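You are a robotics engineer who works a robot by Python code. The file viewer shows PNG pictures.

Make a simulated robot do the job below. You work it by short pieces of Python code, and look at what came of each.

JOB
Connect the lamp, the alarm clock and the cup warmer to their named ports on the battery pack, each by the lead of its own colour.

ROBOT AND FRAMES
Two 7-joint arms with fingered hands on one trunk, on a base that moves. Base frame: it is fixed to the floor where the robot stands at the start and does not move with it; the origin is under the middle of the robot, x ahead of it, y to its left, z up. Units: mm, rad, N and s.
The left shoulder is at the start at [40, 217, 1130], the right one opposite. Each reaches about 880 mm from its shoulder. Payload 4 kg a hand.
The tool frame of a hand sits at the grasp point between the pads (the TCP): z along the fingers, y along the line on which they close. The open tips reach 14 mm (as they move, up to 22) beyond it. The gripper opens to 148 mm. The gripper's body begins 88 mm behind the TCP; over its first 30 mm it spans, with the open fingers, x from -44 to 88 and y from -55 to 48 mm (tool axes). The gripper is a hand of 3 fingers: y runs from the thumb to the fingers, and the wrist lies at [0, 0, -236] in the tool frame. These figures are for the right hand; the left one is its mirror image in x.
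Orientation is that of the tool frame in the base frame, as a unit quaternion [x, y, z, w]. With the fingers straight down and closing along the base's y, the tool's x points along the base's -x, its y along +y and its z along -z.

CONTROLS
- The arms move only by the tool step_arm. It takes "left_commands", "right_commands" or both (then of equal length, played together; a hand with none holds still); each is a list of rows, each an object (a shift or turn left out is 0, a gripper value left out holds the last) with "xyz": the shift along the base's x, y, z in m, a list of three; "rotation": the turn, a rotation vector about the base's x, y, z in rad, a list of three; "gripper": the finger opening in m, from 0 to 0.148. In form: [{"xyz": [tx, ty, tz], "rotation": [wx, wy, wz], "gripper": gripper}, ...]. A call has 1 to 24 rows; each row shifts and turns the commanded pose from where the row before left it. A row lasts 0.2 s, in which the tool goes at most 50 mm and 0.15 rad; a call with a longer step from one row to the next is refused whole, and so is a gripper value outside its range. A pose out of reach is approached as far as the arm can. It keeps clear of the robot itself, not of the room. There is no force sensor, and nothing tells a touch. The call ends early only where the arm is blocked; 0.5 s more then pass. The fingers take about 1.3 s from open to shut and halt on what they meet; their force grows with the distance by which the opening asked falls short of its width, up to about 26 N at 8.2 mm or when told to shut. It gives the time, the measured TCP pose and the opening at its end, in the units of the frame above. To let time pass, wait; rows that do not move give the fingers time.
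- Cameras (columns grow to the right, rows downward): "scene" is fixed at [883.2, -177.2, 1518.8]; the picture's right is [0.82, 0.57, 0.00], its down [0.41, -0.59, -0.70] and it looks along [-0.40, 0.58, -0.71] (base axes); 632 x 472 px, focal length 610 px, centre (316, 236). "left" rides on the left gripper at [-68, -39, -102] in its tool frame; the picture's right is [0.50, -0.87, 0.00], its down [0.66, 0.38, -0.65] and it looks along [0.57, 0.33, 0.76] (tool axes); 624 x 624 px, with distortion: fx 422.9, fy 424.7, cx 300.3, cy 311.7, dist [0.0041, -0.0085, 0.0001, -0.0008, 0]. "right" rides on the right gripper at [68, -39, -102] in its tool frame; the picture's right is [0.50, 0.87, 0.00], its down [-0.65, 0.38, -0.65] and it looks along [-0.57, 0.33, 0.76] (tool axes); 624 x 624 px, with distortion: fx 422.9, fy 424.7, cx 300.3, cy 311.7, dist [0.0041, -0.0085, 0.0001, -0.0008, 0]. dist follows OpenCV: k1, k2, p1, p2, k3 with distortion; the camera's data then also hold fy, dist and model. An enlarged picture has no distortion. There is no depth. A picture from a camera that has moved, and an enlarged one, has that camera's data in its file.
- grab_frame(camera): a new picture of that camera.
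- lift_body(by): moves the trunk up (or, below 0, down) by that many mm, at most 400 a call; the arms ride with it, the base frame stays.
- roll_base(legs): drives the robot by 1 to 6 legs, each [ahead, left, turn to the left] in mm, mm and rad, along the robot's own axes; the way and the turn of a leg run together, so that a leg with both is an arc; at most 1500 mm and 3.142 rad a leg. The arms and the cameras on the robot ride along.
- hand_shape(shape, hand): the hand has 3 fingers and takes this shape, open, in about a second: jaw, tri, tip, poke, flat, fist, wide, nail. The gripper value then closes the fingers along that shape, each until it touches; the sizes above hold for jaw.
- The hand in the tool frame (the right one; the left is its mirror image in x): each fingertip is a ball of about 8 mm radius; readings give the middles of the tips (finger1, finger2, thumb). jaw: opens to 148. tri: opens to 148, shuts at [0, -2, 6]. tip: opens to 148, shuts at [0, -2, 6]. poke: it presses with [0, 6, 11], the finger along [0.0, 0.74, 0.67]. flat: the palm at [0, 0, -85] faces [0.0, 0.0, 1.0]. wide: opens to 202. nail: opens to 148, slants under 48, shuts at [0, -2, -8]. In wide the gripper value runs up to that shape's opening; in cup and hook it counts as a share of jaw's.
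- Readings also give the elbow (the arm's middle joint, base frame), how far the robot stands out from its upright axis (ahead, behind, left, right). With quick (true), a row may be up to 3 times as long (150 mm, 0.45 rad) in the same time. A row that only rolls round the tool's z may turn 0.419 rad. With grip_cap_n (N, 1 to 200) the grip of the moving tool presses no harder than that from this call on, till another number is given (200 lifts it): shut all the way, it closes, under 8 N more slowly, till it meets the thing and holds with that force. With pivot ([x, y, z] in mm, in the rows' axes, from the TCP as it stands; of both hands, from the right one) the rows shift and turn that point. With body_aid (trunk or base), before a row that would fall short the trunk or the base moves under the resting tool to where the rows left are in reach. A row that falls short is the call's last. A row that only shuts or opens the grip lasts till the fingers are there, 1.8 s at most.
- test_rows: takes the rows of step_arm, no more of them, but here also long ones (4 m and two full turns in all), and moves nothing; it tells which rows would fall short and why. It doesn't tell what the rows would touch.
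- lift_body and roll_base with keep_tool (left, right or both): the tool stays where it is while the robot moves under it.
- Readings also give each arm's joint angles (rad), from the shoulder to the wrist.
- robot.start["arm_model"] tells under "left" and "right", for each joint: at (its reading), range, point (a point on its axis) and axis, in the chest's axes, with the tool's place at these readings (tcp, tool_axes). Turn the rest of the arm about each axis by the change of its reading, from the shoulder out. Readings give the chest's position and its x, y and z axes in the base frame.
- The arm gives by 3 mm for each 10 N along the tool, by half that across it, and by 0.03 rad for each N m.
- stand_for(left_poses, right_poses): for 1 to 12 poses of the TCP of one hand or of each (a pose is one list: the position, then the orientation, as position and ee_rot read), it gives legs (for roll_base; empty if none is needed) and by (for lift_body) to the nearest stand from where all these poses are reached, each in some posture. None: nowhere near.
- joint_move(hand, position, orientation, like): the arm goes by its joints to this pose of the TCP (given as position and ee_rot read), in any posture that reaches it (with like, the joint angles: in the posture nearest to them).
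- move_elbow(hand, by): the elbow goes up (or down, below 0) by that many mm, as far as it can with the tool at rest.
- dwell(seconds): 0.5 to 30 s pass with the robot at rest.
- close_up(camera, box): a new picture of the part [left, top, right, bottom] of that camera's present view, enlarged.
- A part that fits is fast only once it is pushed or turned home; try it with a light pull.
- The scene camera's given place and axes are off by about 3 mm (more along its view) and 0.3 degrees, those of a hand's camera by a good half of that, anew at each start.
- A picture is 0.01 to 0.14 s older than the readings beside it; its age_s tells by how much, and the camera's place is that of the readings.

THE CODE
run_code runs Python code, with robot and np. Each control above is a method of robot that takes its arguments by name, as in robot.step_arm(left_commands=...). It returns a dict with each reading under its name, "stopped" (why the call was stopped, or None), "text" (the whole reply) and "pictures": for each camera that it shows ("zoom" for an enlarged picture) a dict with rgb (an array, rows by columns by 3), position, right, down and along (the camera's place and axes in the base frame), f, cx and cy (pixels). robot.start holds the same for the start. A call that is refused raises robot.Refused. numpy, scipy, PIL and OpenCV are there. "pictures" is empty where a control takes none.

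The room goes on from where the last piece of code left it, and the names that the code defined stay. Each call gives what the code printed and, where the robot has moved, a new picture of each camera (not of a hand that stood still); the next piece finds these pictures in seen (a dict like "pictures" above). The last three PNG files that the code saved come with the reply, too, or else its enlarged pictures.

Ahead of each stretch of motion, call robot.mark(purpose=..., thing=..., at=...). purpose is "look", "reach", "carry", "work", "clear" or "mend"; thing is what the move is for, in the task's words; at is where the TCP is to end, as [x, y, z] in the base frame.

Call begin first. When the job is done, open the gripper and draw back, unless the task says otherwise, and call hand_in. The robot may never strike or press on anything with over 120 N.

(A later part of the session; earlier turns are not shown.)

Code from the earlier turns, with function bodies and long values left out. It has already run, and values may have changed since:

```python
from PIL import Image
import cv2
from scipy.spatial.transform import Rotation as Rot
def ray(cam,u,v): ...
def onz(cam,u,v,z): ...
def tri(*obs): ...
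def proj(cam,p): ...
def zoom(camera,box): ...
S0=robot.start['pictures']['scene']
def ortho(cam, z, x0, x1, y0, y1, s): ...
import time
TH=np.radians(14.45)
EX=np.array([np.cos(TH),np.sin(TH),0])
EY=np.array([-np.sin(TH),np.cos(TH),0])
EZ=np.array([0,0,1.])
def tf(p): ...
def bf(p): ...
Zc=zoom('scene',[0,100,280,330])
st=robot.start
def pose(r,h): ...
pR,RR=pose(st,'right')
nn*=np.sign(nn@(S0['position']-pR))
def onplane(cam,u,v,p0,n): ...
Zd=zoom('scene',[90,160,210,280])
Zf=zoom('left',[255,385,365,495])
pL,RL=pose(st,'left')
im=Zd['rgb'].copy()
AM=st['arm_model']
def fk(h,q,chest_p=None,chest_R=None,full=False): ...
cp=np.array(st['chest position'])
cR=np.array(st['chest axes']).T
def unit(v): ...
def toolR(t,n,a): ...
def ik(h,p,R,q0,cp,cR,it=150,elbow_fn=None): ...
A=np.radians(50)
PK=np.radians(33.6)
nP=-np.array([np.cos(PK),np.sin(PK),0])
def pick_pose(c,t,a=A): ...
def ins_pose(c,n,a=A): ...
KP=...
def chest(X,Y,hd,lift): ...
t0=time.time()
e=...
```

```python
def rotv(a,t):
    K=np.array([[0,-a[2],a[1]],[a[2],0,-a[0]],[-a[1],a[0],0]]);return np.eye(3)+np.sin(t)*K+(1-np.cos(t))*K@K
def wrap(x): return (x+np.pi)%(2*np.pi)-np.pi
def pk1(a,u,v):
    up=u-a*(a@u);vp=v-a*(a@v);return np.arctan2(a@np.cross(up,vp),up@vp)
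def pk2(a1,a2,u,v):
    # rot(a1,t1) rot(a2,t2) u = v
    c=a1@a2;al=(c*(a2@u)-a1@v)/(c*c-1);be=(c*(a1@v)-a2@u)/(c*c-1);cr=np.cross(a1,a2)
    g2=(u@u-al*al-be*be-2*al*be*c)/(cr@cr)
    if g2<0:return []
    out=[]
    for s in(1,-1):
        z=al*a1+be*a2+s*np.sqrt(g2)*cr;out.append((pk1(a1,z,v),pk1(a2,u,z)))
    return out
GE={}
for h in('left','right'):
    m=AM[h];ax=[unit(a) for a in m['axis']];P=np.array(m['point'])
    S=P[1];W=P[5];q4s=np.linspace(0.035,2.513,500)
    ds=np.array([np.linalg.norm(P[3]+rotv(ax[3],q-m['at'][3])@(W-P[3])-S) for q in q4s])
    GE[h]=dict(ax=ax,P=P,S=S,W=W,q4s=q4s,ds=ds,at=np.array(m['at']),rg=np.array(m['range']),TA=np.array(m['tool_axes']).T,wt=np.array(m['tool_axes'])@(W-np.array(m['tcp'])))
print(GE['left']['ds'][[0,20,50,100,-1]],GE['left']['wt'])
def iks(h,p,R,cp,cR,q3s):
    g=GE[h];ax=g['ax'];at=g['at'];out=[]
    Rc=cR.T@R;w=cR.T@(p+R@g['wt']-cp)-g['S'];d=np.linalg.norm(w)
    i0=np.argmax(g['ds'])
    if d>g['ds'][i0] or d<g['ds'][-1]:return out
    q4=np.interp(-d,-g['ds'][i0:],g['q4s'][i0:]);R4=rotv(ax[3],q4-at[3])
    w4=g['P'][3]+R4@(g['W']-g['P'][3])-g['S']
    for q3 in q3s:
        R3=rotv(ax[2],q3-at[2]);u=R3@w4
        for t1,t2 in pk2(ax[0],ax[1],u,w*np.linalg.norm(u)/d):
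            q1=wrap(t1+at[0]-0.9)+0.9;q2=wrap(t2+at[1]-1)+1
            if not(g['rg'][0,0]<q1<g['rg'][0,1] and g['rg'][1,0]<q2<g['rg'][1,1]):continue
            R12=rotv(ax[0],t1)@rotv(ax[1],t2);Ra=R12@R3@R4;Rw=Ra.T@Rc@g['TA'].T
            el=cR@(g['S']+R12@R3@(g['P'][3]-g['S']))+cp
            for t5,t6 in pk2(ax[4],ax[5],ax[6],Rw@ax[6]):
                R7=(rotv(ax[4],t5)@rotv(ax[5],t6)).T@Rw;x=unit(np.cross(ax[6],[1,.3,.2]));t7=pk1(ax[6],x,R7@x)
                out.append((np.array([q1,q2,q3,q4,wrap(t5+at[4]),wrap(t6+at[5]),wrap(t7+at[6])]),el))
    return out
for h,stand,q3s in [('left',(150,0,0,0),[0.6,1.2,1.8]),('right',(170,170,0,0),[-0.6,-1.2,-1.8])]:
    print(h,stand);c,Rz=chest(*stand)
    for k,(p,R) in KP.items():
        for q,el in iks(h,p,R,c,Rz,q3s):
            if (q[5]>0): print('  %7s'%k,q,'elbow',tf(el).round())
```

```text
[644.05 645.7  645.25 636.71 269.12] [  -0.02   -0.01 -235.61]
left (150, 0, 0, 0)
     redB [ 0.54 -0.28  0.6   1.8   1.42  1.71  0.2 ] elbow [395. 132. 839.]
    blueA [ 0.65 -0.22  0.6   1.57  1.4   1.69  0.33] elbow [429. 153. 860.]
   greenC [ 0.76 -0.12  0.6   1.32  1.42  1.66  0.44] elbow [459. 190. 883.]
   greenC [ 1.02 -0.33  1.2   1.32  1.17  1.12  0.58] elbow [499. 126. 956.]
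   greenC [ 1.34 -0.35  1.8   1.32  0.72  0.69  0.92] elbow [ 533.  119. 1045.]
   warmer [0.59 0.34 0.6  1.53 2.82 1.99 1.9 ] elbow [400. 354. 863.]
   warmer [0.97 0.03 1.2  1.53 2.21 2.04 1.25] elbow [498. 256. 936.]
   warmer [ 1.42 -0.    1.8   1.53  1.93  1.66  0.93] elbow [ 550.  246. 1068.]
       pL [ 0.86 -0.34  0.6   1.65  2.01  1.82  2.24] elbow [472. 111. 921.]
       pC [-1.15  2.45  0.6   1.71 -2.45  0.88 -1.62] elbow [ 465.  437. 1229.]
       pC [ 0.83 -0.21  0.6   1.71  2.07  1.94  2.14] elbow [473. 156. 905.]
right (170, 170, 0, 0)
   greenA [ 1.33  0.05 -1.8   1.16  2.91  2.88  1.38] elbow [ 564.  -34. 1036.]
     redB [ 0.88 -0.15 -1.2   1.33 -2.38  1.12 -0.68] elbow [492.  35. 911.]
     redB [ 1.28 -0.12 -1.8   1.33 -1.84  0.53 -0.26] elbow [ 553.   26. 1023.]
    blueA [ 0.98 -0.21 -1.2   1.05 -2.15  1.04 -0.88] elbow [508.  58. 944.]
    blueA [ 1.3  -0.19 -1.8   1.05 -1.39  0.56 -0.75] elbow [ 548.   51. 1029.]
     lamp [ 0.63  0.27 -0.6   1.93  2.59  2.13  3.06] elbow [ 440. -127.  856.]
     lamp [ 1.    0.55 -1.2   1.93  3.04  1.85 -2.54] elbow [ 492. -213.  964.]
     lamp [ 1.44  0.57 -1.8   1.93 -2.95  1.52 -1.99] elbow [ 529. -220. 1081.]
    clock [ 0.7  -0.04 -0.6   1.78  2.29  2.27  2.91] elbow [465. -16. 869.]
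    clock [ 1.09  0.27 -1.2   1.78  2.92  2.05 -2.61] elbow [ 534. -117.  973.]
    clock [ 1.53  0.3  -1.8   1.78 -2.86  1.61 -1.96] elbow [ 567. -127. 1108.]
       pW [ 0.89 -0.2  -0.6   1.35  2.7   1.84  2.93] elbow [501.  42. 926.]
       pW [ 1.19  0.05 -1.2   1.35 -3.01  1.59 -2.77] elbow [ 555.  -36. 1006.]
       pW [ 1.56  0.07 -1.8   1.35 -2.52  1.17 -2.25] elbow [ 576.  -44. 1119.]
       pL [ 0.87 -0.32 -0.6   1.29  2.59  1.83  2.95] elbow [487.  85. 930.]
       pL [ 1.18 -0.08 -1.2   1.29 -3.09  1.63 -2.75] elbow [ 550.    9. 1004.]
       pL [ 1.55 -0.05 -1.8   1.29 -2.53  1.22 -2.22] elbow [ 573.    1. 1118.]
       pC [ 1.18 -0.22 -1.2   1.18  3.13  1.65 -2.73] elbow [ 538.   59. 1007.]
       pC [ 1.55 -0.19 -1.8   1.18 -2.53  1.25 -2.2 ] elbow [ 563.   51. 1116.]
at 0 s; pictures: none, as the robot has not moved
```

```python
for h,stand,q3s in [('left',(150,0,0,0),[0,-0.6,-1.2,-1.8])]:
    print(h,stand);c,Rz=chest(*stand)
    for k,(p,R) in KP.items():
        for q,el in iks(h,p,R,c,Rz,q3s):
            if q[1]<1.5: print('  %7s'%k,q,'elbow',tf(el).round())
```

```text
left (150, 0, 0, 0)
     redA [ 0.42 -0.17  0.    1.76  1.85 -2.59  3.09] elbow [365. 154. 814.]
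     redA [ 0.42 -0.17  0.    1.76  2.87  2.59 -2.16] elbow [365. 154. 814.]
     redA [ 0.57  0.31 -0.6   1.76  1.76 -1.68  2.89] elbow [401. 314. 847.]
     redA [ 0.57  0.31 -0.6   1.76 -2.4   1.68 -1.27] elbow [401. 314. 847.]
     redA [ 0.91  0.56 -1.2   1.76  1.81 -1.06  2.76] elbow [453. 388. 942.]
     redA [ 0.91  0.56 -1.2   1.76 -1.9   1.06 -0.94] elbow [453. 388. 942.]
     redA [ 1.31  0.59 -1.8   1.76  2.   -0.55  2.54] elbow [ 498.  395. 1043.]
     redA [ 1.31  0.59 -1.8   1.76 -1.43  0.55 -0.88] elbow [ 498.  395. 1043.]
    blueC [ 0.51 -0.13  0.    1.59  1.77 -2.46  2.95] elbow [395. 170. 831.]
    blueC [ 0.51 -0.13  0.    1.59  3.01  2.46 -2.1 ] elbow [395. 170. 831.]
    blueC [ 0.65  0.3  -0.6   1.59  1.81 -1.67  2.79] elbow [424. 309. 864.]
    blueC [ 0.65  0.3  -0.6   1.59 -2.35  1.67 -1.37] elbow [424. 309. 864.]
    blueC [ 0.96  0.53 -1.2   1.59  1.94 -1.09  2.63] elbow [466. 378. 952.]
    blueC [ 0.96  0.53 -1.2   1.59 -1.79  1.09 -1.1 ] elbow [466. 378. 952.]
    blueC [ 1.33  0.55 -1.8   1.59  2.26 -0.62  2.31] elbow [ 505.  384. 1048.]
    blueC [ 1.33  0.55 -1.8   1.59 -1.2   0.62 -1.15] elbow [ 505.  384. 1048.]
   greenA [ 0.63 -0.05  0.    1.38  1.75 -2.34  2.79] elbow [431. 200. 855.]
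   greenA [ 0.63 -0.05  0.    1.38 -3.13  2.34 -2.08] elbow [431. 200. 855.]
   greenA [ 0.75  0.31 -0.6   1.38  1.9  -1.68  2.64] elbow [448. 314. 889.]
   greenA [ 0.75  0.31 -0.6   1.38 -2.26  1.68 -1.52] elbow [448. 314. 889.]
   greenA [ 1.02  0.51 -1.2   1.38  2.12 -1.16  2.44] elbow [479. 372. 967.]
   greenA [ 1.02  0.51 -1.2   1.38 -1.65  1.16 -1.34] elbow [479. 372. 967.]
   greenA [ 1.35  0.53 -1.8   1.38  2.54 -0.77  2.08] elbow [ 509.  378. 1052.]
   greenA [ 1.35  0.53 -1.8   1.38 -1.    0.77 -1.46] elbow [ 509.  378. 1052.]
     redB [ 0.39  0.23  0.    1.8   0.36 -2.64 -0.93] elbow [353. 299. 812.]
     redB [0.39 0.23 0.   1.8  1.31 2.64 0.01] elbow [353. 299. 812.]
     redB [ 1.3   0.9  -1.8   1.8   1.79 -2.49  0.38] elbow [ 429.  485. 1059.]
     redB [ 1.3   0.9  -1.8   1.8   2.98  2.49  1.57] elbow [ 429.  485. 1059.]
    blueA [ 0.52  0.21  0.    1.57  0.2  -2.43 -1.05] elbow [394. 292. 836.]
    blueA [0.52 0.21 0.   1.57 1.48 2.43 0.23] elbow [394. 292. 836.]
    blueA [ 0.96  0.79 -1.2   1.57  1.66 -2.76  0.2 ] elbow [423. 458. 983.]
    blueA [ 0.96  0.79 -1.2   1.57  2.4   2.76  0.94] elbow [423. 458. 983.]
    blueA [ 1.33  0.81 -1.8   1.57  1.67 -2.32  0.13] elbow [ 453.  462. 1060.]
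    blueA [ 1.33  0.81 -1.8   1.57  3.1   2.32  1.57] elbow [ 453.  462. 1060.]
   greenC [ 0.65  0.23  0.    1.32  0.1  -2.23 -1.13] elbow [429. 302. 866.]
   greenC [0.65 0.23 0.   1.32 1.65 2.23 0.42] elbow [429. 302. 866.]
   greenC [ 0.76  0.56 -0.6   1.32  0.94 -2.55 -0.47] elbow [427. 397. 917.]
   greenC [ 0.76  0.56 -0.6   1.32  2.03  2.55  0.62] elbow [427. 397. 917.]
   greenC [ 1.02  0.73 -1.2   1.32  1.35 -2.43 -0.2 ] elbow [444. 440. 989.]
   greenC [ 1.02  0.73 -1.2   1.32  2.63  2.43  1.09] elbow [444. 440. 989.]
   greenC [ 1.34  0.75 -1.8   1.32  1.54 -2.12 -0.14] elbow [ 469.  444. 1060.]
   greenC [ 1.34  0.75 -1.8   1.32 -3.06  2.12  1.54] elbow [ 469.  444. 1060.]
     lamp [ 0.65 -0.01 -0.6   1.73  0.69 -2.1   1.32] elbow [432. 197. 856.]
     lamp [ 0.65 -0.01 -0.6   1.73  2.39  2.1   3.02] elbow [432. 197. 856.]
     lamp [ 1.02  0.29 -1.2   1.73  1.03 -1.93  1.82] elbow [502. 293. 954.]
     lamp [ 1.02  0.29 -1.2   1.73  2.92  1.93 -2.58] elbow [502. 293. 954.]
     lamp [ 1.45  0.31 -1.8   1.73  1.15 -1.56  2.1 ] elbow [ 543.  302. 1081.]
     lamp [ 1.45  0.31 -1.8   1.73 -2.91  1.56 -1.96] elbow [ 543.  302. 1081.]
    clock [ 0.59 -0.24  0.    1.84  0.5  -2.14  0.68] elbow [414. 129. 853.]
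    clock [ 0.59 -0.24  0.    1.84  2.16  2.14  2.34] elbow [414. 129. 853.]
    clock [ 0.75  0.28 -0.6   1.84  1.   -2.13  1.38] elbow [452. 302. 888.]
    clock [ 0.75  0.28 -0.6   1.84  2.68  2.13  3.06] elbow [452. 302. 888.]
    clock [ 1.11  0.54 -1.2   1.84  1.14 -1.8   1.7 ] elbow [488. 382. 996.]
    clock [ 1.11  0.54 -1.2   1.84 -3.12  1.8  -2.56] elbow [488. 382. 996.]
    clock [ 1.53  0.57 -1.8   1.84  1.16 -1.43  1.91] elbow [ 512.  389. 1111.]
    clock [ 1.53  0.57 -1.8   1.84 -2.8   1.43 -2.05] elbow [ 512.  389. 1111.]
   warmer [ 0.41  0.82  0.    1.53  1.27 -1.5   0.4 ] elbow [318. 484. 915.]
   warmer [ 0.41  0.82  0.    1.53 -2.74  1.5   2.67] elbow [318. 484. 915.]
   warmer [ 0.59  1.14 -0.6   1.53  1.34 -1.06  0.54] elbow [ 304.  542. 1005.]
   warmer [ 0.59  1.14 -0.6   1.53 -2.37  1.06  3.11] elbow [ 304.  542. 1005.]
   warmer [ 0.97  1.25 -1.2   1.53  1.36 -0.82  0.61] elbow [ 312.  555. 1061.]
   warmer [ 0.97  1.25 -1.2   1.53 -2.21  0.82 -2.96] elbow [ 312.  555. 1061.]
   warmer [ 1.41  1.26 -1.8   1.53  1.36 -0.63  0.67] elbow [ 326.  556. 1103.]
   warmer [ 1.41  1.26 -1.8   1.53 -2.11  0.63 -2.79] elbow [ 326.  556. 1103.]
       pW [ 0.76 -0.03  0.    1.58  0.45 -2.05  0.93] elbow [464. 207. 887.]
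       pW [ 0.76 -0.03  0.    1.58  2.21  2.05  2.69] elbow [464. 207. 887.]
       pW [ 0.89  0.39 -0.6   1.58  0.95 -2.04  1.49] elbow [473. 340. 934.]
       pW [ 0.89  0.39 -0.6   1.58  2.72  2.04 -3.02] elbow [473. 340. 934.]
       pW [ 1.2   0.61 -1.2   1.58  1.16 -1.77  1.76] elbow [ 488.  402. 1027.]
       pW [ 1.2   0.61 -1.2   1.58 -3.07  1.77 -2.48] elbow [ 488.  402. 1027.]
       pW [ 1.56  0.63 -1.8   1.58  1.26 -1.43  1.91] elbow [ 502.  408. 1122.]
       pW [ 1.56  0.63 -1.8   1.58 -2.7   1.43 -2.05] elbow [ 502.  408. 1122.]
       pL [ 0.72  0.11  0.    1.65  0.62 -2.11  0.96] elbow [453. 257. 878.]
       pL [0.72 0.11 0.   1.65 2.31 2.11 2.66] elbow [453. 257. 878.]
       pL [ 0.86  0.54 -0.6   1.65  1.03 -1.99  1.47] elbow [451. 390. 940.]
       pL [ 0.86  0.54 -0.6   1.65  2.86  1.99 -2.98] elbow [451. 390. 940.]
       pL [ 1.18  0.75 -1.2   1.65  1.17 -1.7   1.7 ] elbow [ 460.  444. 1033.]
       pL [ 1.18  0.75 -1.2   1.65 -3.    1.7  -2.47] elbow [ 460.  444. 1033.]
       pL [ 1.56  0.77 -1.8   1.65  1.23 -1.39  1.85] elbow [ 473.  449. 1123.]
       pL [ 1.56  0.77 -1.8   1.65 -2.7   1.39 -2.08] elbow [ 473.  449. 1123.]
       pC [ 0.68  0.27  0.    1.71  0.79 -2.13  1.  ] elbow [435. 314. 876.]
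       pC [0.68 0.27 0.   1.71 2.46 2.13 2.67] elbow [435. 314. 876.]
       pC [ 0.83  0.69 -0.6   1.71  1.09 -1.9   1.43] elbow [422. 438. 952.]
       pC [ 0.83  0.69 -0.6   1.71  3.02  1.9  -2.93] elbow [422. 438. 952.]
       pC [ 1.17  0.89 -1.2   1.71  1.18 -1.6   1.62] elbow [ 427.  482. 1042.]
       pC [ 1.17  0.89 -1.2   1.71 -2.91  1.6  -2.47] elbow [ 427.  482. 1042.]
       pC [ 1.56  0.9  -1.8   1.71  1.2  -1.32  1.76] elbow [ 438.  486. 1123.]
       pC [ 1.56  0.9  -1.8   1.71 -2.68  1.32 -2.12] elbow [ 438.  486. 1123.]
at 0 s; pictures: none, as the robot has not moved
```

```python
def ortho_t(cam,z,x0,x1,y0,y1,s,grid=10):
    xs=np.arange(x1,x0,-1/s);ys=np.arange(y1,y0,-1/s)
    X,Y=np.meshgrid(xs,ys,indexing='ij')
    P=bf(np.stack([X,Y,np.full_like(X,z)],-1).reshape(-1,3))
    uv=proj(cam,P).reshape(len(xs),len(ys),2).astype(np.float32)
    im=cv2.remap(np.ascontiguousarray(cam['rgb']),uv[...,0],uv[...,1],cv2.INTER_CUBIC)
    im=np.clip((im/255.)**0.75*255,0,255).astype(np.uint8);ov=im.copy()
    if grid:
        for g in np.arange(np.ceil(x0/grid)*grid,x1,grid):
            r=int(round((x1-g)*s));cv2.line(ov,(0,r),(im.shape[1],r),(255,255,0),1)
        for g in np.arange(np.ceil(y0/grid)*grid,y1,grid):
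            c=int(round((y1-g)*s));cv2.line(ov,(c,0),(c,im.shape[0]),(255,255,0),1)
        im=cv2.addWeighted(im,.75,ov,.25,0)
        for g in np.arange(np.ceil(x0/grid)*grid,x1,grid): cv2.putText(im,'%d'%g,(2,int((x1-g)*s)-2),0,0.4,(255,255,0))
        for g in np.arange(np.ceil(y0/grid)*grid,y1,grid): cv2.putText(im,'%d'%g,(int((y1-g)*s)+2,im.shape[0]-4),0,0.4,(255,255,0))
    return im
def save(im,n): Image.fromarray(np.ascontiguousarray(im)).save(n)
Z1=zoom('scene',[355,140,535,275]);Z2=zoom('scene',[280,290,500,460]);Z3=zoom('right',[240,220,460,440])
save(ortho_t(Z1,776,560,800,330,600,3,20),'a.png')
save(ortho_t(Z2,776,580,820,-70,200,3,20),'b.png')
save(ortho_t(Z3,776,580,820,-70,200,3,20),'c.png')
```

```text
at 0 s; pictures: a.png, b.png, c.png
```

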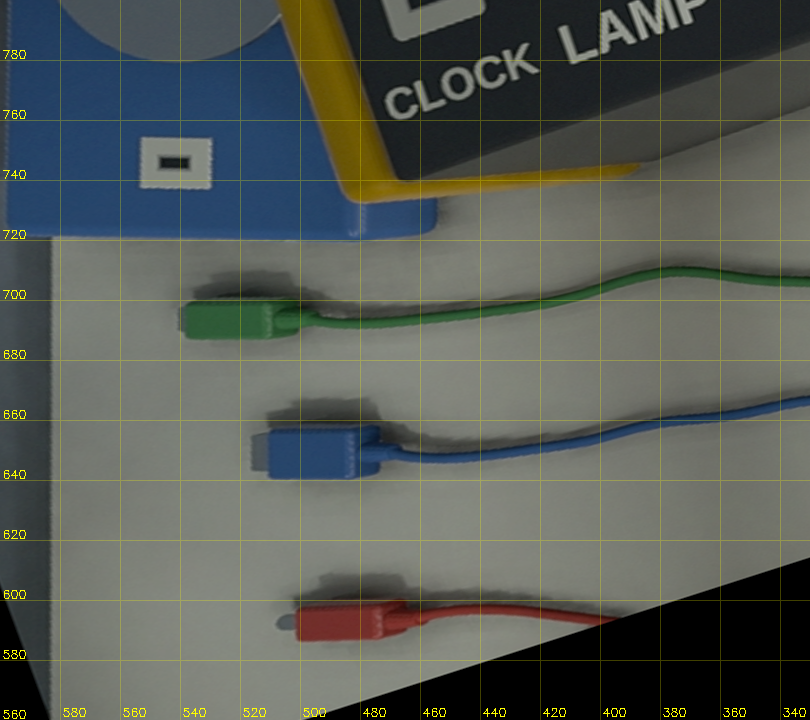

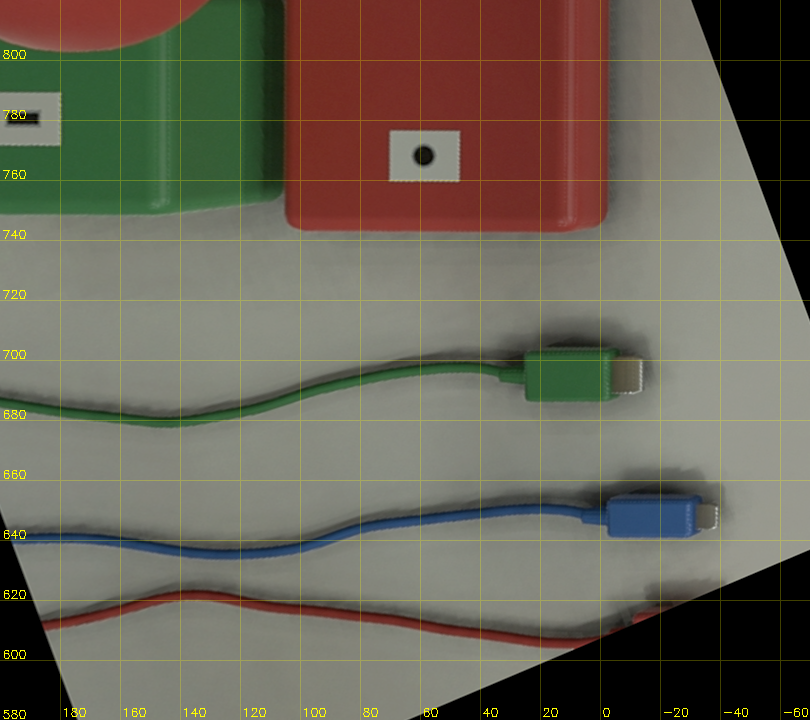

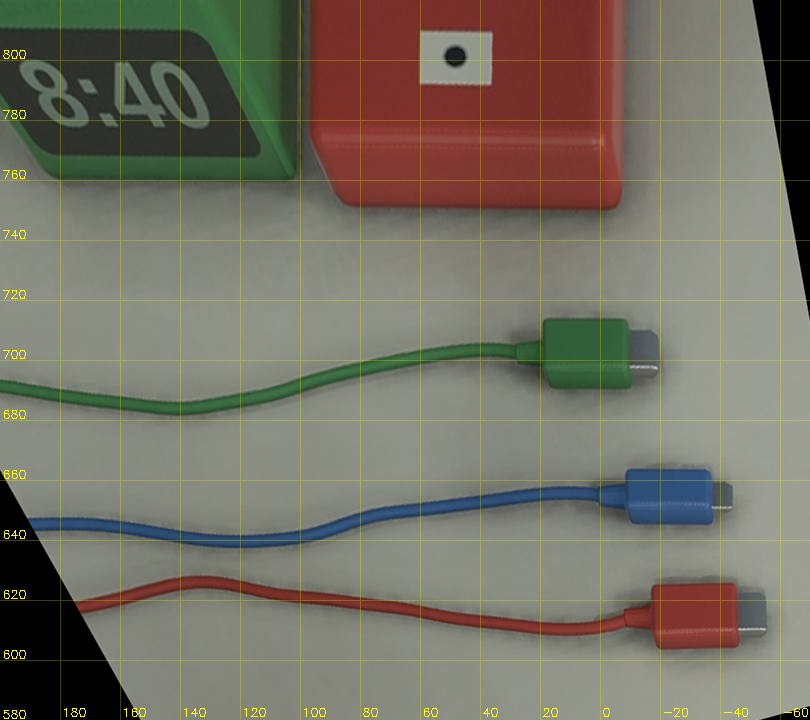

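```python
A=np.radians(47)
KP={'redA':pick_pose(bf([610,-25,783]),-EY,A),'blueC':pick_pose(bf([649,-16,783]),-EY,A),'greenA':pick_pose(bf([695,12,783]),-EY,A),
'redB':pick_pose(bf([594,470,783]),EY,A),'blueA':pick_pose(bf([650,479,783]),EY,A),'greenC':pick_pose(bf([695,505,783]),EY,A),
'lamp':ins_pose(bf([769.5,39,806]),-EX,A),'clock':ins_pose(bf([783,139.6,840]),-EX,A),'warmer':ins_pose(bf([747,515,797]),-EX,A),
'pW':ins_pose(bf([840,260,855]),nP,A),'pL':ins_pose(bf([822,311.5,855]),nP,A),'pC':ins_pose(bf([803,365.6,855]),nP,A)}
for fw in (70,100):
    c=cp+np.array([fw,0,0]);print(fw)
    for k,(p,R) in KP.items():
        w=p+R@GE['left']['wt'];d=np.linalg.norm(w-c-GE['left']['S'])
        s=[(q,el) for q,el in iks('left',p,R,c,np.eye(3),[0.4,-0.3,-1.0,-1.7]) if q[5]<0 and q[1]<1.6]
        for q,el in s: print('  %7s %d'%(k,d),q,tf(el).round())
r=robot.test_rows(left_commands=[{'xyz':[0.3,-0.15,0.03],'rotation':[0,-0.5,0]}])
print(r['text'],r.keys())
```

```text
70
     redA 483 [ 0.55 -0.11  0.4   1.66  2.13 -3.09 -2.9 ] [363. 101. 836.]
     redA 483 [ 0.53  0.45 -0.3   1.66  1.82 -1.81  2.87] [385. 281. 858.]
     redA 483 [ 0.84  0.79 -1.    1.66  1.92 -1.13  2.68] [430. 362. 959.]
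     redA 483 [ 1.28  0.86 -1.7   1.66  2.16 -0.67  2.42] [ 466.  368. 1052.]
    blueC 519 [ 0.64 -0.05  0.4   1.48  1.8  -2.74  3.  ] [392. 117. 854.]
    blueC 519 [ 0.61  0.44 -0.3   1.48  1.85 -1.82  2.76] [407. 271. 875.]
    blueC 519 [ 0.89  0.75 -1.    1.48  2.03 -1.19  2.56] [443. 346. 965.]
    blueC 519 [ 1.3   0.81 -1.7   1.48  2.36 -0.76  2.25] [ 475.  354. 1054.]
   greenA 562 [ 0.75  0.05  0.4   1.23  1.65 -2.53  2.75] [428. 146. 883.]
   greenA 562 [ 0.73  0.45 -0.3   1.23  1.89 -1.84  2.61] [434. 268. 902.]
   greenA 562 [ 0.96  0.71 -1.    1.23  2.18 -1.29  2.39] [458. 332. 976.]
   greenA 562 [ 1.31  0.77 -1.7   1.23  2.59 -0.93  2.07] [ 483.  339. 1055.]
     redB 480 [ 0.42  0.28  0.4   1.67  0.12 -2.35 -1.26] [352. 250. 825.]
     redB 480 [ 0.75  1.12 -1.    1.67  1.63 -2.56  0.11] [ 371.  457. 1009.]
     redB 480 [ 1.24  1.17 -1.7   1.67  1.64 -2.23  0.08] [ 396.  457. 1073.]
    blueA 533 [ 0.58  0.3   0.4   1.4  -0.04 -2.15 -1.33] [396. 244. 857.]
    blueA 533 [ 0.55  0.76 -0.3   1.4   1.05 -2.6  -0.43] [383. 379. 916.]
    blueA 533 [ 0.85  1.01 -1.    1.4   1.42 -2.39 -0.18] [ 402.  426. 1001.]
    blueA 533 [ 1.27  1.06 -1.7   1.4   1.56 -2.09 -0.15] [ 425.  428. 1068.]
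   greenC 581 [ 0.72  0.36  0.4   1.1  -0.16 -1.95 -1.37] [433. 256. 897.]
   greenC 581 [ 0.7   0.71 -0.3   1.1   0.71 -2.25 -0.77] [417. 355. 934.]
   greenC 581 [ 0.94  0.92 -1.    1.1   1.2  -2.15 -0.49] [ 427.  398. 1002.]
   greenC 581 [ 1.29  0.97 -1.7   1.1   1.46 -1.91 -0.41] [ 446.  402. 1063.]
     lamp 476 [ 0.62  0.17 -0.3   1.69  0.59 -1.93  1.13] [400. 174. 853.]
     lamp 476 [ 0.93  0.56 -1.    1.69  0.93 -1.78  1.68] [465. 281. 951.]
     lamp 476 [ 1.37  0.64 -1.7   1.69  1.04 -1.48  1.98] [ 504.  294. 1067.]
    clock 460 [ 0.68 -0.14  0.4   1.76  0.36 -1.94  0.39] [394.  81. 866.]
    clock 460 [ 0.65  0.46 -0.3   1.76  0.89 -1.95  1.17] [416. 276. 885.]
    clock 460 [ 0.98  0.81 -1.    1.76  1.05 -1.64  1.55] [448. 365. 995.]
    clock 460 [ 1.44  0.88 -1.7   1.76  1.07 -1.34  1.78] [ 470.  375. 1095.]
   warmer 547 [ 0.26  0.86  0.4   1.32  1.23 -1.42  0.17] [316. 435. 916.]
   warmer 547 [ 0.22  1.3  -0.3   1.32  1.46 -0.81  0.34] [ 297.  509. 1035.]
   warmer 547 [ 0.68  1.43 -1.    1.32  1.53 -0.58  0.37] [ 308.  514. 1082.]
   warmer 547 [ 1.26  1.45 -1.7   1.32  1.58 -0.46  0.37] [ 317.  512. 1105.]
       pW 521 [ 0.81  0.07  0.4   1.46  0.21 -1.79  0.61] [445. 149. 902.]
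       pW 521 [ 0.79  0.56 -0.3   1.46  0.78 -1.86  1.27] [443. 301. 930.]
       pW 521 [ 1.07  0.84 -1.    1.46  1.05 -1.62  1.6 ] [ 454.  371. 1020.]
       pW 521 [ 1.48  0.9  -1.7   1.46  1.16 -1.35  1.78] [ 467.  381. 1106.]
       pL 508 [ 0.75  0.19  0.4   1.53  0.38 -1.86  0.63] [436. 194. 890.]
       pL 508 [ 0.72  0.7  -0.3   1.53  0.89 -1.81  1.27] [421. 352. 937.]
       pL 508 [ 1.03  0.98 -1.    1.53  1.07 -1.54  1.55] [ 428.  412. 1031.]
       pL 508 [ 1.48  1.03 -1.7   1.53  1.14 -1.29  1.71] [ 439.  419. 1108.]
       pC 501 [ 0.68  0.33  0.4   1.57  0.55 -1.91  0.66] [422. 249. 883.]
       pC 501 [ 0.65  0.86 -0.3   1.57  0.98 -1.71  1.25] [394. 403. 954.]
       pC 501 [ 0.99  1.12 -1.    1.57  1.1  -1.43  1.48] [ 397.  449. 1045.]
       pC 501 [ 1.47  1.16 -1.7   1.57  1.13 -1.21  1.62] [ 407.  453. 1110.]
100
     redA 455 [ 0.46  0.49 -0.3   1.78  1.82 -1.79  2.92] [396. 293. 851.]
     redA 455 [ 0.79  0.84 -1.    1.78  1.87 -1.09  2.74] [445. 374. 959.]
     redA 455 [ 1.26  0.91 -1.7   1.78  2.03 -0.63  2.53] [ 484.  379. 1052.]
    blueC 491 [ 0.57 -0.06  0.4   1.62  2.07 -2.99 -3.  ] [401. 111. 838.]
    blueC 491 [ 0.54  0.49 -0.3   1.62  1.86 -1.8   2.82] [418. 284. 865.]
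    blueC 491 [ 0.84  0.81 -1.    1.62  1.98 -1.14  2.62] [458. 361. 964.]
    blueC 491 [ 1.28  0.88 -1.7   1.62  2.25 -0.71  2.33] [ 492.  367. 1055.]
   greenA 534 [ 0.66  0.05  0.4   1.39  1.83 -2.7   2.94] [436. 141. 862.]
   greenA 534 [ 0.64  0.5  -0.3   1.39  1.92 -1.82  2.68] [442. 283. 888.]
   greenA 534 [ 0.91  0.79 -1.    1.39  2.14 -1.23  2.45] [470. 351. 974.]
   greenA 534 [ 1.3   0.85 -1.7   1.39  2.5  -0.85  2.13] [ 499.  357. 1057.]
     redB 456 [ 0.33  0.31  0.4   1.78  0.25 -2.46 -1.18] [356. 261. 815.]
     redB 456 [ 0.69  1.2  -1.    1.78  1.66 -2.55  0.18] [ 382.  467. 1020.]
     redB 456 [ 1.22  1.24 -1.7   1.78  1.64 -2.25  0.14] [ 406.  465. 1077.]
    blueA 509 [ 0.49  0.32  0.4   1.53  0.07 -2.25 -1.3 ] [402. 251. 841.]
    blueA 509 [ 0.46  0.84 -0.3   1.53  1.24 -2.72 -0.26] [389. 398. 918.]
    blueA 509 [ 0.79  1.09 -1.    1.53  1.49 -2.43 -0.09] [ 411.  440. 1008.]
    blueA 509 [ 1.26  1.14 -1.7   1.53  1.57 -2.13 -0.07] [ 434.  441. 1072.]
   greenC 556 [ 0.62  0.37  0.4   1.26 -0.05 -2.05 -1.36] [438. 260. 875.]
   greenC 556 [ 0.6   0.78 -0.3   1.26  0.88 -2.37 -0.65] [420. 375. 928.]
   greenC 556 [ 0.87  1.01 -1.    1.26  1.29 -2.22 -0.38] [ 434.  418. 1006.]
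   greenC 556 [ 1.28  1.06 -1.7   1.26  1.48 -1.96 -0.32] [ 454.  420. 1068.]
     lamp 447 [ 0.56  0.18 -0.3   1.82  0.64 -2.03  1.19] [413. 177. 840.]
     lamp 447 [ 0.89  0.6  -1.    1.82  0.96 -1.87  1.76] [484. 289. 945.]
     lamp 447 [ 1.36  0.68 -1.7   1.82  1.04 -1.57  2.07] [ 527.  302. 1065.]
    clock 431 [ 0.62 -0.15  0.4   1.89  0.43 -2.04  0.42] [407.  74. 853.]
    clock 431 [ 0.59  0.51 -0.3   1.89  0.95 -2.02  1.26] [431. 288. 878.]
    clock 431 [ 0.94  0.87 -1.    1.89  1.06 -1.69  1.63] [465. 376. 995.]
    clock 431 [ 1.43  0.94 -1.7   1.89  1.06 -1.4   1.85] [ 488.  384. 1095.]
   warmer 531 [ 0.07  0.95  0.4   1.41  1.31 -1.32  0.24] [306. 459. 931.]
   warmer 531 [-0.    1.45 -0.3   1.41  1.48 -0.6   0.39] [ 307.  518. 1079.]
   warmer 531 [ 0.58  1.52 -1.    1.41  1.5  -0.48  0.41] [ 317.  517. 1103.]
   warmer 531 [ 1.24  1.53 -1.7   1.41  1.51 -0.44  0.42] [ 321.  516. 1112.]
       pW 493 [ 0.75  0.07  0.4   1.61  0.29 -1.9   0.64] [458. 146. 883.]
       pW 493 [ 0.72  0.62 -0.3   1.61  0.87 -1.94  1.36] [455. 317. 922.]
       pW 493 [ 1.03  0.92 -1.    1.61  1.08 -1.68  1.68] [ 467.  387. 1021.]
       pW 493 [ 1.48  0.98 -1.7   1.61  1.15 -1.41  1.86] [ 481.  395. 1107.]
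       pL 481 [ 0.68  0.21  0.4   1.66  0.47 -1.97  0.68] [449. 198. 872.]
       pL 481 [ 0.65  0.78 -0.3   1.66  0.96 -1.86  1.36] [430. 371. 936.]
       pL 481 [ 0.99  1.06 -1.    1.66  1.09 -1.57  1.63] [ 438.  427. 1035.]
       pL 481 [ 1.47  1.11 -1.7   1.66  1.13 -1.34  1.78] [ 450.  432. 1109.]
       pC 475 [ 0.6   0.36  0.4   1.69  0.66 -2.    0.74] [432. 259. 868.]
       pC 475 [ 0.56  0.95 -0.3   1.69  1.04 -1.72  1.34] [399. 423. 961.]
       pC 475 [ 0.95  1.2  -1.    1.69  1.1  -1.44  1.55] [ 405.  461. 1053.]
       pC 475 [ 1.46  1.24 -1.7   1.69  1.11 -1.24  1.68] [ 415.  463. 1112.]
every row is in reach
left fingertips at the last pose, as now bent (base frame): [[496.0, 379.0, 1103.0], [371.0, 379.0, 1035.0], [433.0, 256.0, 1069.0]] dict_keys(['stopped', 'text', 'every row is in reach', 'left fingertips at the last pose, as now bent (base frame)', 'pictures'])
at 0 s; pictures: scene
```

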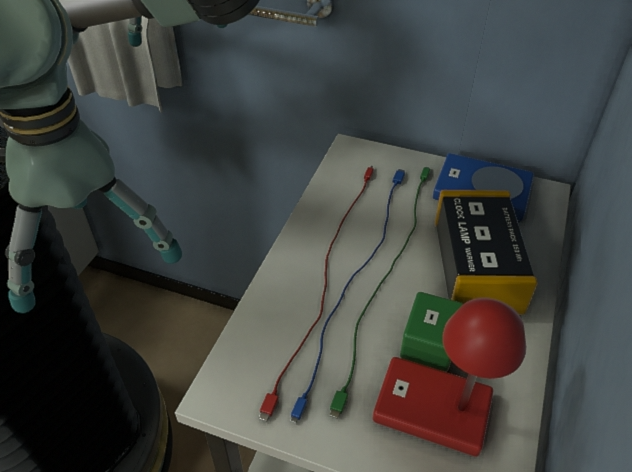

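```python
c1=cp+np.array([80,-40,0])
q0=np.array(st['left_joint angles'])
p,R=KP['greenA'];pg=p+bf([-15,45,75])
sol=[(q,el) for q,el in iks('left',pg,R,c1,np.eye(3),[-0.3,-0.7,-1.0,-1.4]) if q[5]<0 and q[1]<1.6]
for q,el in sol: print(q,tf(el))
qg=sol[2][0]
def showpath(qa,qb,c,n=9):
    pa=fk('left',qa,c,np.eye(3))[0];pb=fk('left',qb,c,np.eye(3))[0]
    for s in np.linspace(0,1,n):
        q=qa+(qb-qa)*s;t,TA,pts,_=fk('left',q,c,np.eye(3),True)
        u=np.clip((t-pa)@(pb-pa)/((pb-pa)@(pb-pa)),0,1)
        print(round(s,2),'tcp',tf(t).round(),'z',tf(TA[:,2]),'wr',tf(pts[5]).round(),'el',tf(pts[3]).round(),'dev',round(np.linalg.norm(t-pa-u*(pb-pa))))
showpath(q0,qg,c1)
```

```text
[ 0.75  0.69 -0.3   1.38  2.17 -1.96  2.75] [426.94 305.26 940.15]
[ 0.88  0.87 -0.7   1.38  2.27 -1.61  2.57] [429.24 346.26 989.68]
[ 1.03  0.95 -1.    1.38  2.37 -1.41  2.45] [ 433.32  361.57 1025.22]
[ 1.26  1.   -1.4   1.38  2.52 -1.22  2.28] [ 440.17  369.19 1068.52]
0.0 tcp [ 312.  382. 1047.] z [ 0.01 -0.   -1.  ] wr [ 311.  382. 1282.] el [ 511.  197. 1221.] dev 0
0.12 tcp [ 234.  473. 1148.] z [-0.4   0.43 -0.81] wr [ 328.  371. 1338.] el [ 512.  218. 1194.] dev 158
0.25 tcp [ 207.  506. 1329.] z [-0.68  0.7  -0.23] wr [ 367.  342. 1383.] el [ 511.  239. 1168.] dev 326
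0.38 tcp [ 275.  442. 1519.] z [-0.63  0.6   0.48] wr [ 424.  300. 1405.] el [ 507.  259. 1141.] dev 478
0.5 tcp [ 432.  293. 1617.] z [-0.27  0.17  0.95] wr [ 495.  254. 1393.] el [ 500.  278. 1115.] dev 590
0.62 tcp [ 616.  125. 1556.] z [ 0.2  -0.39  0.9 ] wr [ 568.  216. 1345.] el [ 489.  298. 1089.] dev 614
0.75 tcp [ 744.   10. 1353.] z [ 0.48 -0.78  0.39] wr [ 631.  195. 1261.] el [ 474.  318. 1065.] dev 481
0.88 tcp [ 764.  -10. 1092.] z [ 0.39 -0.88 -0.25] wr [ 671.  199. 1152.] el [ 456.  339. 1044.] dev 246
1.0 tcp [680.  58. 871.] z [ 0.   -0.73 -0.68] wr [ 680.  230. 1032.] el [ 433.  362. 1025.] dev 0
at 0 s; pictures: none, as the robot has not moved
```

```python
from scipy.optimize import minimize
def fkf(q,c):
    g=GE['left'];R=np.eye(3);t=np.zeros(3);el=None
    for i in range(7):
        p=R@g['P'][i]+t;a=R@g['ax'][i]
        if i==3: el=p
        if i==5: wr=p
        Ri=rotv(a,q[i]-g['at'][i]);R=Ri@R;t=Ri@(t-p)+p
    return R@np.array(AM['left']['tcp'])+t+c,R@g['TA'],el+c,wr+c
def clear(P,r):
    X,Y,Z=P
    d=[628-Y,np.sqrt(max(X-480,0)**2+(Y-555)**2+(Z-1015)**2)-12 if X>130 else np.hypot(max(535-Y,0),max(Z-1030,0)),
       np.hypot(max(495-X,0),max(Z-776,0)),np.hypot(max(735-X,0),max(Z-858,0)),np.linalg.norm(P-[848,36,965])-55,968-X]
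    return min(d)-r
def armclear(q,c):
    t,R,el,wr=fkf(q,c)
    return min(clear(tf(t),45),clear(tf(t-R[:,2]*100),55),clear(tf(t+R@[-68,-39,-102]),30),clear(tf(wr),55),clear(tf((wr+el)/2),55),clear(tf(el),65))
rg=GE['left']['rg']
def pathcost(qs,c,n=8):
    L=0;pen=0;prev=None
    for qa,qb in zip(qs[:-1],qs[1:]):
        L+=25*np.linalg.norm(qb-qa)
        for s in np.linspace(0,1,n+1)[(0 if prev is None else 1):]:
            q=qa+(qb-qa)*s;t,R,el,wr=fkf(q,c)
            if prev is not None: L+=np.linalg.norm(t-prev[0])+100*np.arccos(np.clip((np.trace(R@prev[1].T)-1)/2,-1,1))
            prev=(t,R);pen+=max(0,60-armclear(q,c))**2*.1+max(0,330-np.hypot(*(wr-c)[:2]))**2*.02
    return L+pen
best=[]
rng=np.random.default_rng(0)
for init in [np.array([1.3,0.7,-1.2,1.9,1.5,0.5,1.8]),np.array([0.8,0.2,0.2,1.5,1.8,1.8,1.8]),np.array([0.5,0.3,0,1.2,1.2,0.5,1.8])]:
    o=minimize(lambda x:pathcost([q0,x,qg],c1),init,method='L-BFGS-B',bounds=[(a+.15,b-.15) for a,b in rg],options=dict(maxiter=40))
    print(o.fun,o.x);best.append((o.fun,o.x))
qm=min(best,key=lambda b:b[0])[1]
showpath(q0,qm,c1,6);showpath(qm,qg,c1,6)
```

```text
2253.362515408933 [0.33 0.2  0.43 2.36 0.41 2.14 1.33]
2253.363969360514 [0.33 0.2  0.43 2.36 0.41 2.13 1.33]
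2253.592492473089 [0.34 0.19 0.43 2.36 0.44 2.11 1.36]
0.0 tcp [ 312.  382. 1047.] z [ 0.01 -0.   -1.  ] wr [ 311.  382. 1282.] el [ 511.  197. 1221.] dev 0
0.2 tcp [ 292.  396. 1053.] z [-0.27  0.2  -0.94] wr [ 356.  348. 1275.] el [ 524.  182. 1126.] dev 16
0.4 tcp [ 284.  404. 1065.] z [-0.5   0.4  -0.77] wr [ 401.  311. 1247.] el [ 511.  174. 1029.] dev 26
0.6 tcp [ 286.  406. 1073.] z [-0.64  0.56 -0.52] wr [ 438.  274. 1196.] el [470. 173. 938.] dev 28
0.8 tcp [ 296.  402. 1072.] z [-0.68  0.69 -0.24] wr [ 457.  239. 1128.] el [405. 177. 860.] dev 19
1.0 tcp [ 307.  393. 1059.] z [-0.62  0.79  0.04] wr [ 452.  208. 1049.] el [320. 187. 804.] dev 0
0.0 tcp [ 307.  393. 1059.] z [-0.62  0.79  0.04] wr [ 452.  208. 1049.] el [320. 187. 804.] dev 0
0.2 tcp [ 475.  343. 1227.] z [-0.18  0.73  0.66] wr [ 517.  170. 1073.] el [370. 220. 840.] dev 226
0.4 tcp [ 649.  167. 1300.] z [0.34 0.12 0.93] wr [ 569.  138. 1080.] el [407. 254. 884.] dev 373
0.6 tcp [ 748.  -13. 1201.] z [ 0.57 -0.61  0.55] wr [ 614.  129. 1070.] el [431. 289. 932.] dev 343
0.8 tcp [ 750.  -52. 1010.] z [ 0.41 -0.9  -0.17] wr [ 653.  159. 1050.] el [439. 325. 980.] dev 191
1.0 tcp [680.  58. 871.] z [ 0.   -0.73 -0.68] wr [ 680.  230. 1032.] el [ 433.  362. 1025.] dev 0
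at 0 s; pictures: none, as the robot has not moved
```

```python
best=[]
qg2=sol[3][0]
for init in [np.r_[[0.7,0.4,0.2,1.7,1.2,2.2,1.3],[1.3,0.9,-1.6,1.6,2.2,1.0,1.8]],np.r_[[0.6,0.1,0.5,1.5,1.5,2.0,1.5],[1.5,0.8,-2.0,1.5,2.3,1.0,1.8]]]:
    o=minimize(lambda x:pathcost([q0,x[:7],x[7:],qg2],c1,6),init,method='L-BFGS-B',bounds=[(a+.15,b-.15) for a,b in rg]*2,options=dict(maxiter=40))
    print(o.fun,o.x);best.append((o.fun,o.x))
x=min(best,key=lambda b:b[0])[1]
showpath(q0,x[:7],c1,5);showpath(x[:7],x[7:],c1,5);showpath(x[7:],qg2,c1,5)
```

```text
1916.5867436869617 [-0.03 -0.25  0.03  2.36  0.78  1.4   1.9  -0.36  0.99  0.11  2.14  2.58 -0.2   1.79]
1915.0080023370447 [-0.02 -0.25  0.01  2.36  0.7   1.41  1.95 -0.37  0.98  0.17  2.16  2.43 -0.24  1.97]
0.0 tcp [ 312.  382. 1047.] z [ 0.01 -0.   -1.  ] wr [ 311.  382. 1282.] el [ 511.  197. 1221.] dev 0
0.25 tcp [ 295.  399. 1086.] z [-0.46  0.44 -0.77] wr [ 403.  296. 1268.] el [ 522.  138. 1071.] dev 47
0.5 tcp [ 332.  382. 1119.] z [-0.57  0.78 -0.26] wr [ 467.  199. 1180.] el [457.  94. 921.] dev 75
0.75 tcp [ 394.  331. 1099.] z [-0.29  0.94  0.19] wr [ 462.  110. 1054.] el [327.  66. 813.] dev 70
1.0 tcp [ 430.  256. 1022.] z [0.19 0.92 0.33] wr [385.  38. 943.] el [162.  48. 776.] dev 0
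0.0 tcp [ 430.  256. 1022.] z [0.19 0.92 0.33] wr [385.  38. 943.] el [162.  48. 776.] dev 0
0.25 tcp [ 530.  249. 1034.] z [0.58 0.6  0.54] wr [392. 107. 907.] el [159. 165. 764.] dev 69
0.5 tcp [ 598.  208. 1019.] z [0.84 0.12 0.53] wr [399. 180. 895.] el [160. 279. 790.] dev 85
0.75 tcp [615. 159. 986.] z [ 0.87 -0.38  0.32] wr [411. 248. 909.] el [170. 377. 850.] dev 53
1.0 tcp [585. 122. 961.] z [ 0.65 -0.75  0.06] wr [431. 300. 946.] el [194. 448. 934.] dev 0
0.0 tcp [585. 122. 961.] z [ 0.65 -0.75  0.06] wr [431. 300. 946.] el [194. 448. 934.] dev 0
0.25 tcp [604.  50. 926.] z [ 0.44 -0.9  -0.01] wr [500. 262. 929.] el [272. 423. 924.] dev 50
0.5 tcp [617.   1. 896.] z [ 0.21 -0.96 -0.18] wr [567. 228. 938.] el [346. 398. 947.] dev 82
0.75 tcp [640.   0. 873.] z [ 0.05 -0.91 -0.42] wr [628. 214. 971.] el [405. 380. 998.] dev 70
1.0 tcp [680.  58. 871.] z [ 0.   -0.73 -0.68] wr [ 680.  230. 1032.] el [ 440.  369. 1069.] dev 0
at 0 s; pictures: none, as the robot has not moved
```

```python
from scipy.interpolate import PchipInterpolator
from scipy.spatial.transform import Slerp, RotationSpline
last=dict(st)
def upd(r):
    global last
    last={**last,**{k:v for k,v in r.items() if k!='pictures'}};return r
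def cur(h='left'): return pose(last,h)
def status(r=None):
    r=r or last
    p,R=cur()
    print('stopped',r.get('stopped'),'| t',r.get('clock'),'| L',tf(p),'z',tf(R[:,2]),'x',tf(R[:,0]),'w',last['left_width'],'\n   q',last['left_joint angles'],'elbow',tf(last['left_elbow']).round(),'tips',last['left_fingertips'],'chest',last['chest position'])
def mkpath(p0,R0,wps,v=40,w=0.13,n=None,ease=True):
    # wps: list of (p,R); smooth path, returns list of poses one per row
    Ps=[p0]+[np.array(x[0],float) for x in wps];Rs=Rot.from_matrix([R0]+[x[1] for x in wps])
    seg=[max(np.linalg.norm(Ps[i+1]-Ps[i])/v,(Rs[i+1]*Rs[i].inv()).magnitude()/w,1e-3) for i in range(len(wps))]
    u=np.r_[0,np.cumsum(seg)]
    f=PchipInterpolator(u,tf(np.array(Ps)));sl=Slerp(u,Rs)
    uu=np.linspace(0,u[-1],600);P=bf(f(uu));RR_=sl(uu)
    ds=np.maximum(np.linalg.norm(np.diff(P,axis=0),axis=1)/v,(RR_[1:]*RR_[:-1].inv()).magnitude()/w)+1e-9
    s=np.r_[0,np.cumsum(ds)]
    if n is None: n=int(np.ceil(s[-1]+(1.0 if ease and s[-1]>2 else 0)))
    n=max(n,1);wts=np.ones(n)
    if ease and n>=3: wts[0]=wts[-1]=.5
    ss=np.cumsum(wts)/wts.sum()*s[-1];ui=np.clip(np.interp(ss,s,uu),0,u[-1])
    return [(bf(f(x)),sl(x).as_matrix()) for x in ui]
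def torows(p0,R0,poses,grip=None):
    rows=[]
    for i,(p,R) in enumerate(poses):
        row={'xyz':list(map(float,(p-p0)/1000)),'rotation':list(map(float,Rot.from_matrix(R@R0.T).as_rotvec()))}
        if grip is not None:
            g=grip[i] if np.ndim(grip) else grip
            if g is not None: row['gripper']=float(g)/1000
        rows.append(row);p0,R0=p,R
    return rows
robot.mark(purpose='reach',thing='USB-A plug of the green lead',at=[float(x) for x in KP['greenA'][0]])
r=upd(robot.roll_base(legs=[[80,-40,0]]));print(r['text'])
pl,Rl=cur();pr,Rr=cur('right')
Rm=Rot.from_rotvec(EY*-0.65).as_matrix()@Rot.from_rotvec([0,0,TH]).as_matrix()@Rl
pm=bf([610,220,990])
pathL=mkpath(pl,Rl,[(pm,Rm)],v=40)
n=len(pathL);pathR=mkpath(pr,Rr,[(pr+[-70,-170,0],Rr)],n=max(n-3,4));pathR+= [pathR[-1]]*(n-len(pathR))
rowsL=torows(pl,Rl,pathL,36);rowsR=torows(pr,Rr,pathR)
print(robot.test_rows(left_commands=rowsL,right_commands=rowsR)['text'])
```

```text
clock: 1.9
left_position: [208.8, 450.1, 1043.4]
left_ee_rot: [0.0, 1.0, -0.002, -0.001]
left_width: 147.8
left_shape: jaw
left_fingertips: [[-71.0, 41.0, 5.6], [71.8, 40.6, 5.9], [-1.0, -81.8, 6.2]]
left_joint angles: [1.792, 0.326, 1.04, 2.318, 0.337, 2.178, 1.204]
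left_elbow: [443.5, 316.3, 1221.7]
right_position: [528.0, 6.2, 1064.1]
right_ee_rot: [0.002, 1.0, 0.0, -0.001]
right_width: 148.1
right_shape: jaw
right_fingertips: [[71.2, 41.5, 6.0], [-71.4, 40.8, 5.7], [-0.3, -82.5, 5.9]]
right_joint angles: [1.92, 0.105, -1.492, 1.518, -1.944, 2.098, 2.306]
right_elbow: [462.6, -266.7, 1259.7]
trunk travel left (down, up): [-300.0, 206.0]
robot x, y, heading: [79.0, -41.7, 0.002]
stands out: [531.0, 276.0, 548.0, 284.0]
chest position: [81.6, -37.5, 1129.1]
chest axes: [[1.0, -0.0014, -0.0031], [0.0014, 1.0, -0.0022], [0.0031, 0.0022, 1.0]]
every row is in reach
left fingertips at the last pose, as now bent (base frame): [[584.0, 418.0, 1030.0], [475.0, 390.0, 944.0], [560.0, 285.0, 987.0]]
right fingertips at the last pose, as now bent (base frame): [[386.0, -125.0, 1059.0], [528.0, -125.0, 1059.0], [457.0, -248.0, 1059.0]]
at 2 s; pictures: scene, right, left
```

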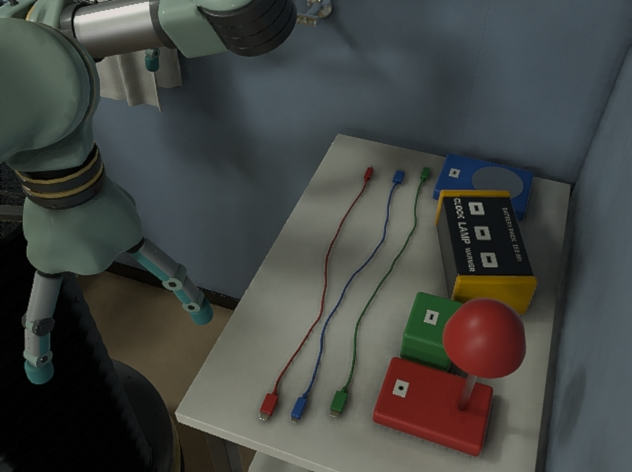

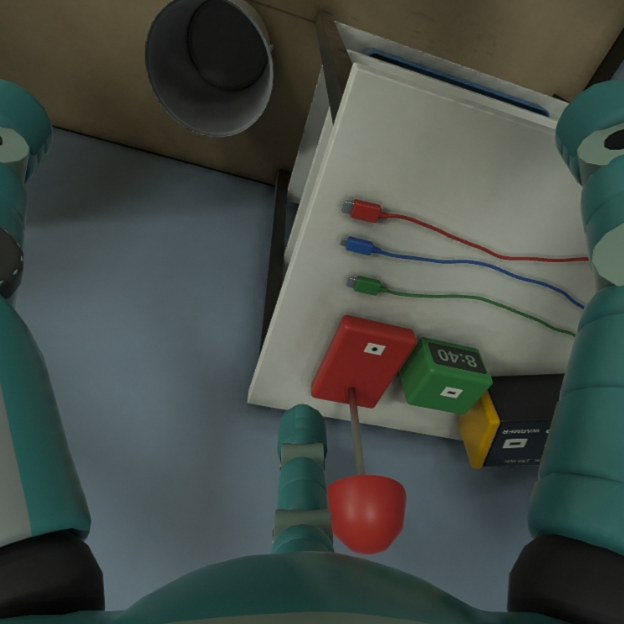

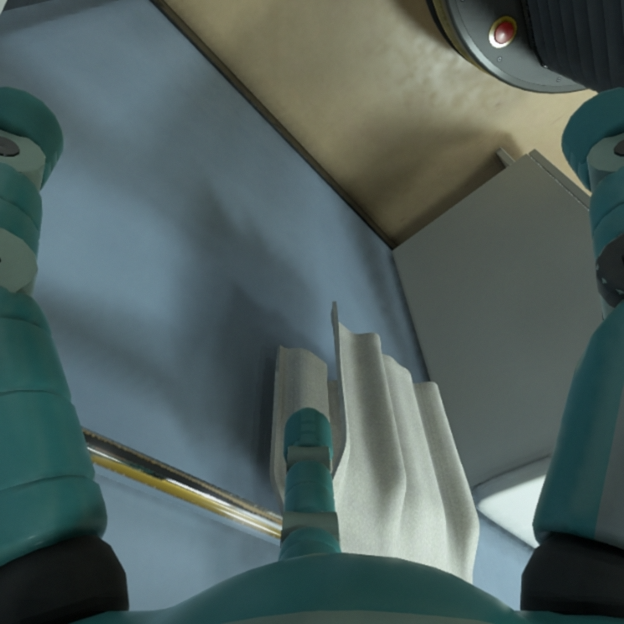

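```python
R1=seen['right'];Z4=zoom('right',[330,190,440,300]);Z5=zoom('right',[350,315,470,415]);Z6=zoom('right',[460,380,560,480])
r=upd(robot.step_arm(left_commands=rowsL,right_commands=rowsR));print(r['text'])
status(r)
```

```text
clock: 5.3
left_position: [535.7, 362.1, 992.5]
left_ee_rot: [-0.118, 0.941, 0.039, 0.315]
left_width: 36.3
left_shape: jaw
left_fingertips: [[-22.0, 13.0, 4.8], [22.0, 12.9, 5.8], [0.2, -25.9, 6.9]]
left_joint angles: [1.36, -0.328, 1.127, 2.337, 1.073, 2.639, 2.178]
left_elbow: [468.5, 81.5, 1067.9]
right_position: [459.2, -166.7, 1064.1]
right_ee_rot: [0.002, 1.0, 0.0, -0.002]
right_width: 148.1
right_shape: jaw
right_fingertips: [[71.2, 41.5, 6.0], [-71.4, 40.8, 5.7], [-0.3, -82.5, 5.9]]
right_joint angles: [1.929, 0.595, -1.421, 2.07, -1.88, 2.14, 2.365]
right_elbow: [418.0, -438.5, 1247.7]
left joints allow a turn about the tool's z of: [5.411, -0.873]
right joints allow a turn about the tool's z of: [0.698, -5.411]
trunk travel left (down, up): [-300.0, 206.0]
robot x, y, heading: [79.0, -41.8, 0.002]
stands out: [489.0, 276.0, 449.0, 463.0]
chest position: [83.5, -40.2, 1130.8]
chest axes: [[1.0, -0.0015, -0.0043], [0.0015, 1.0, 0.0003], [0.0043, -0.0003, 1.0]]
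stopped None | t 5.3 | L [609.11 216.97 992.5 ] z [ 0.6 -0.  -0.8] x [-0.8  0.  -0.6] w 36.3 
   q [1.36, -0.328, 1.127, 2.337, 1.073, 2.639, 2.178] elbow [ 474.  -38. 1068.] tips [[-22.0, 13.0, 4.8], [22.0, 12.9, 5.8], [0.2, -25.9, 6.9]] chest [83.5, -40.2, 1130.8]
at 5 s; pictures: scene, right, left, 026_zoom.png, 027_zoom.png, 028_zoom.png
```

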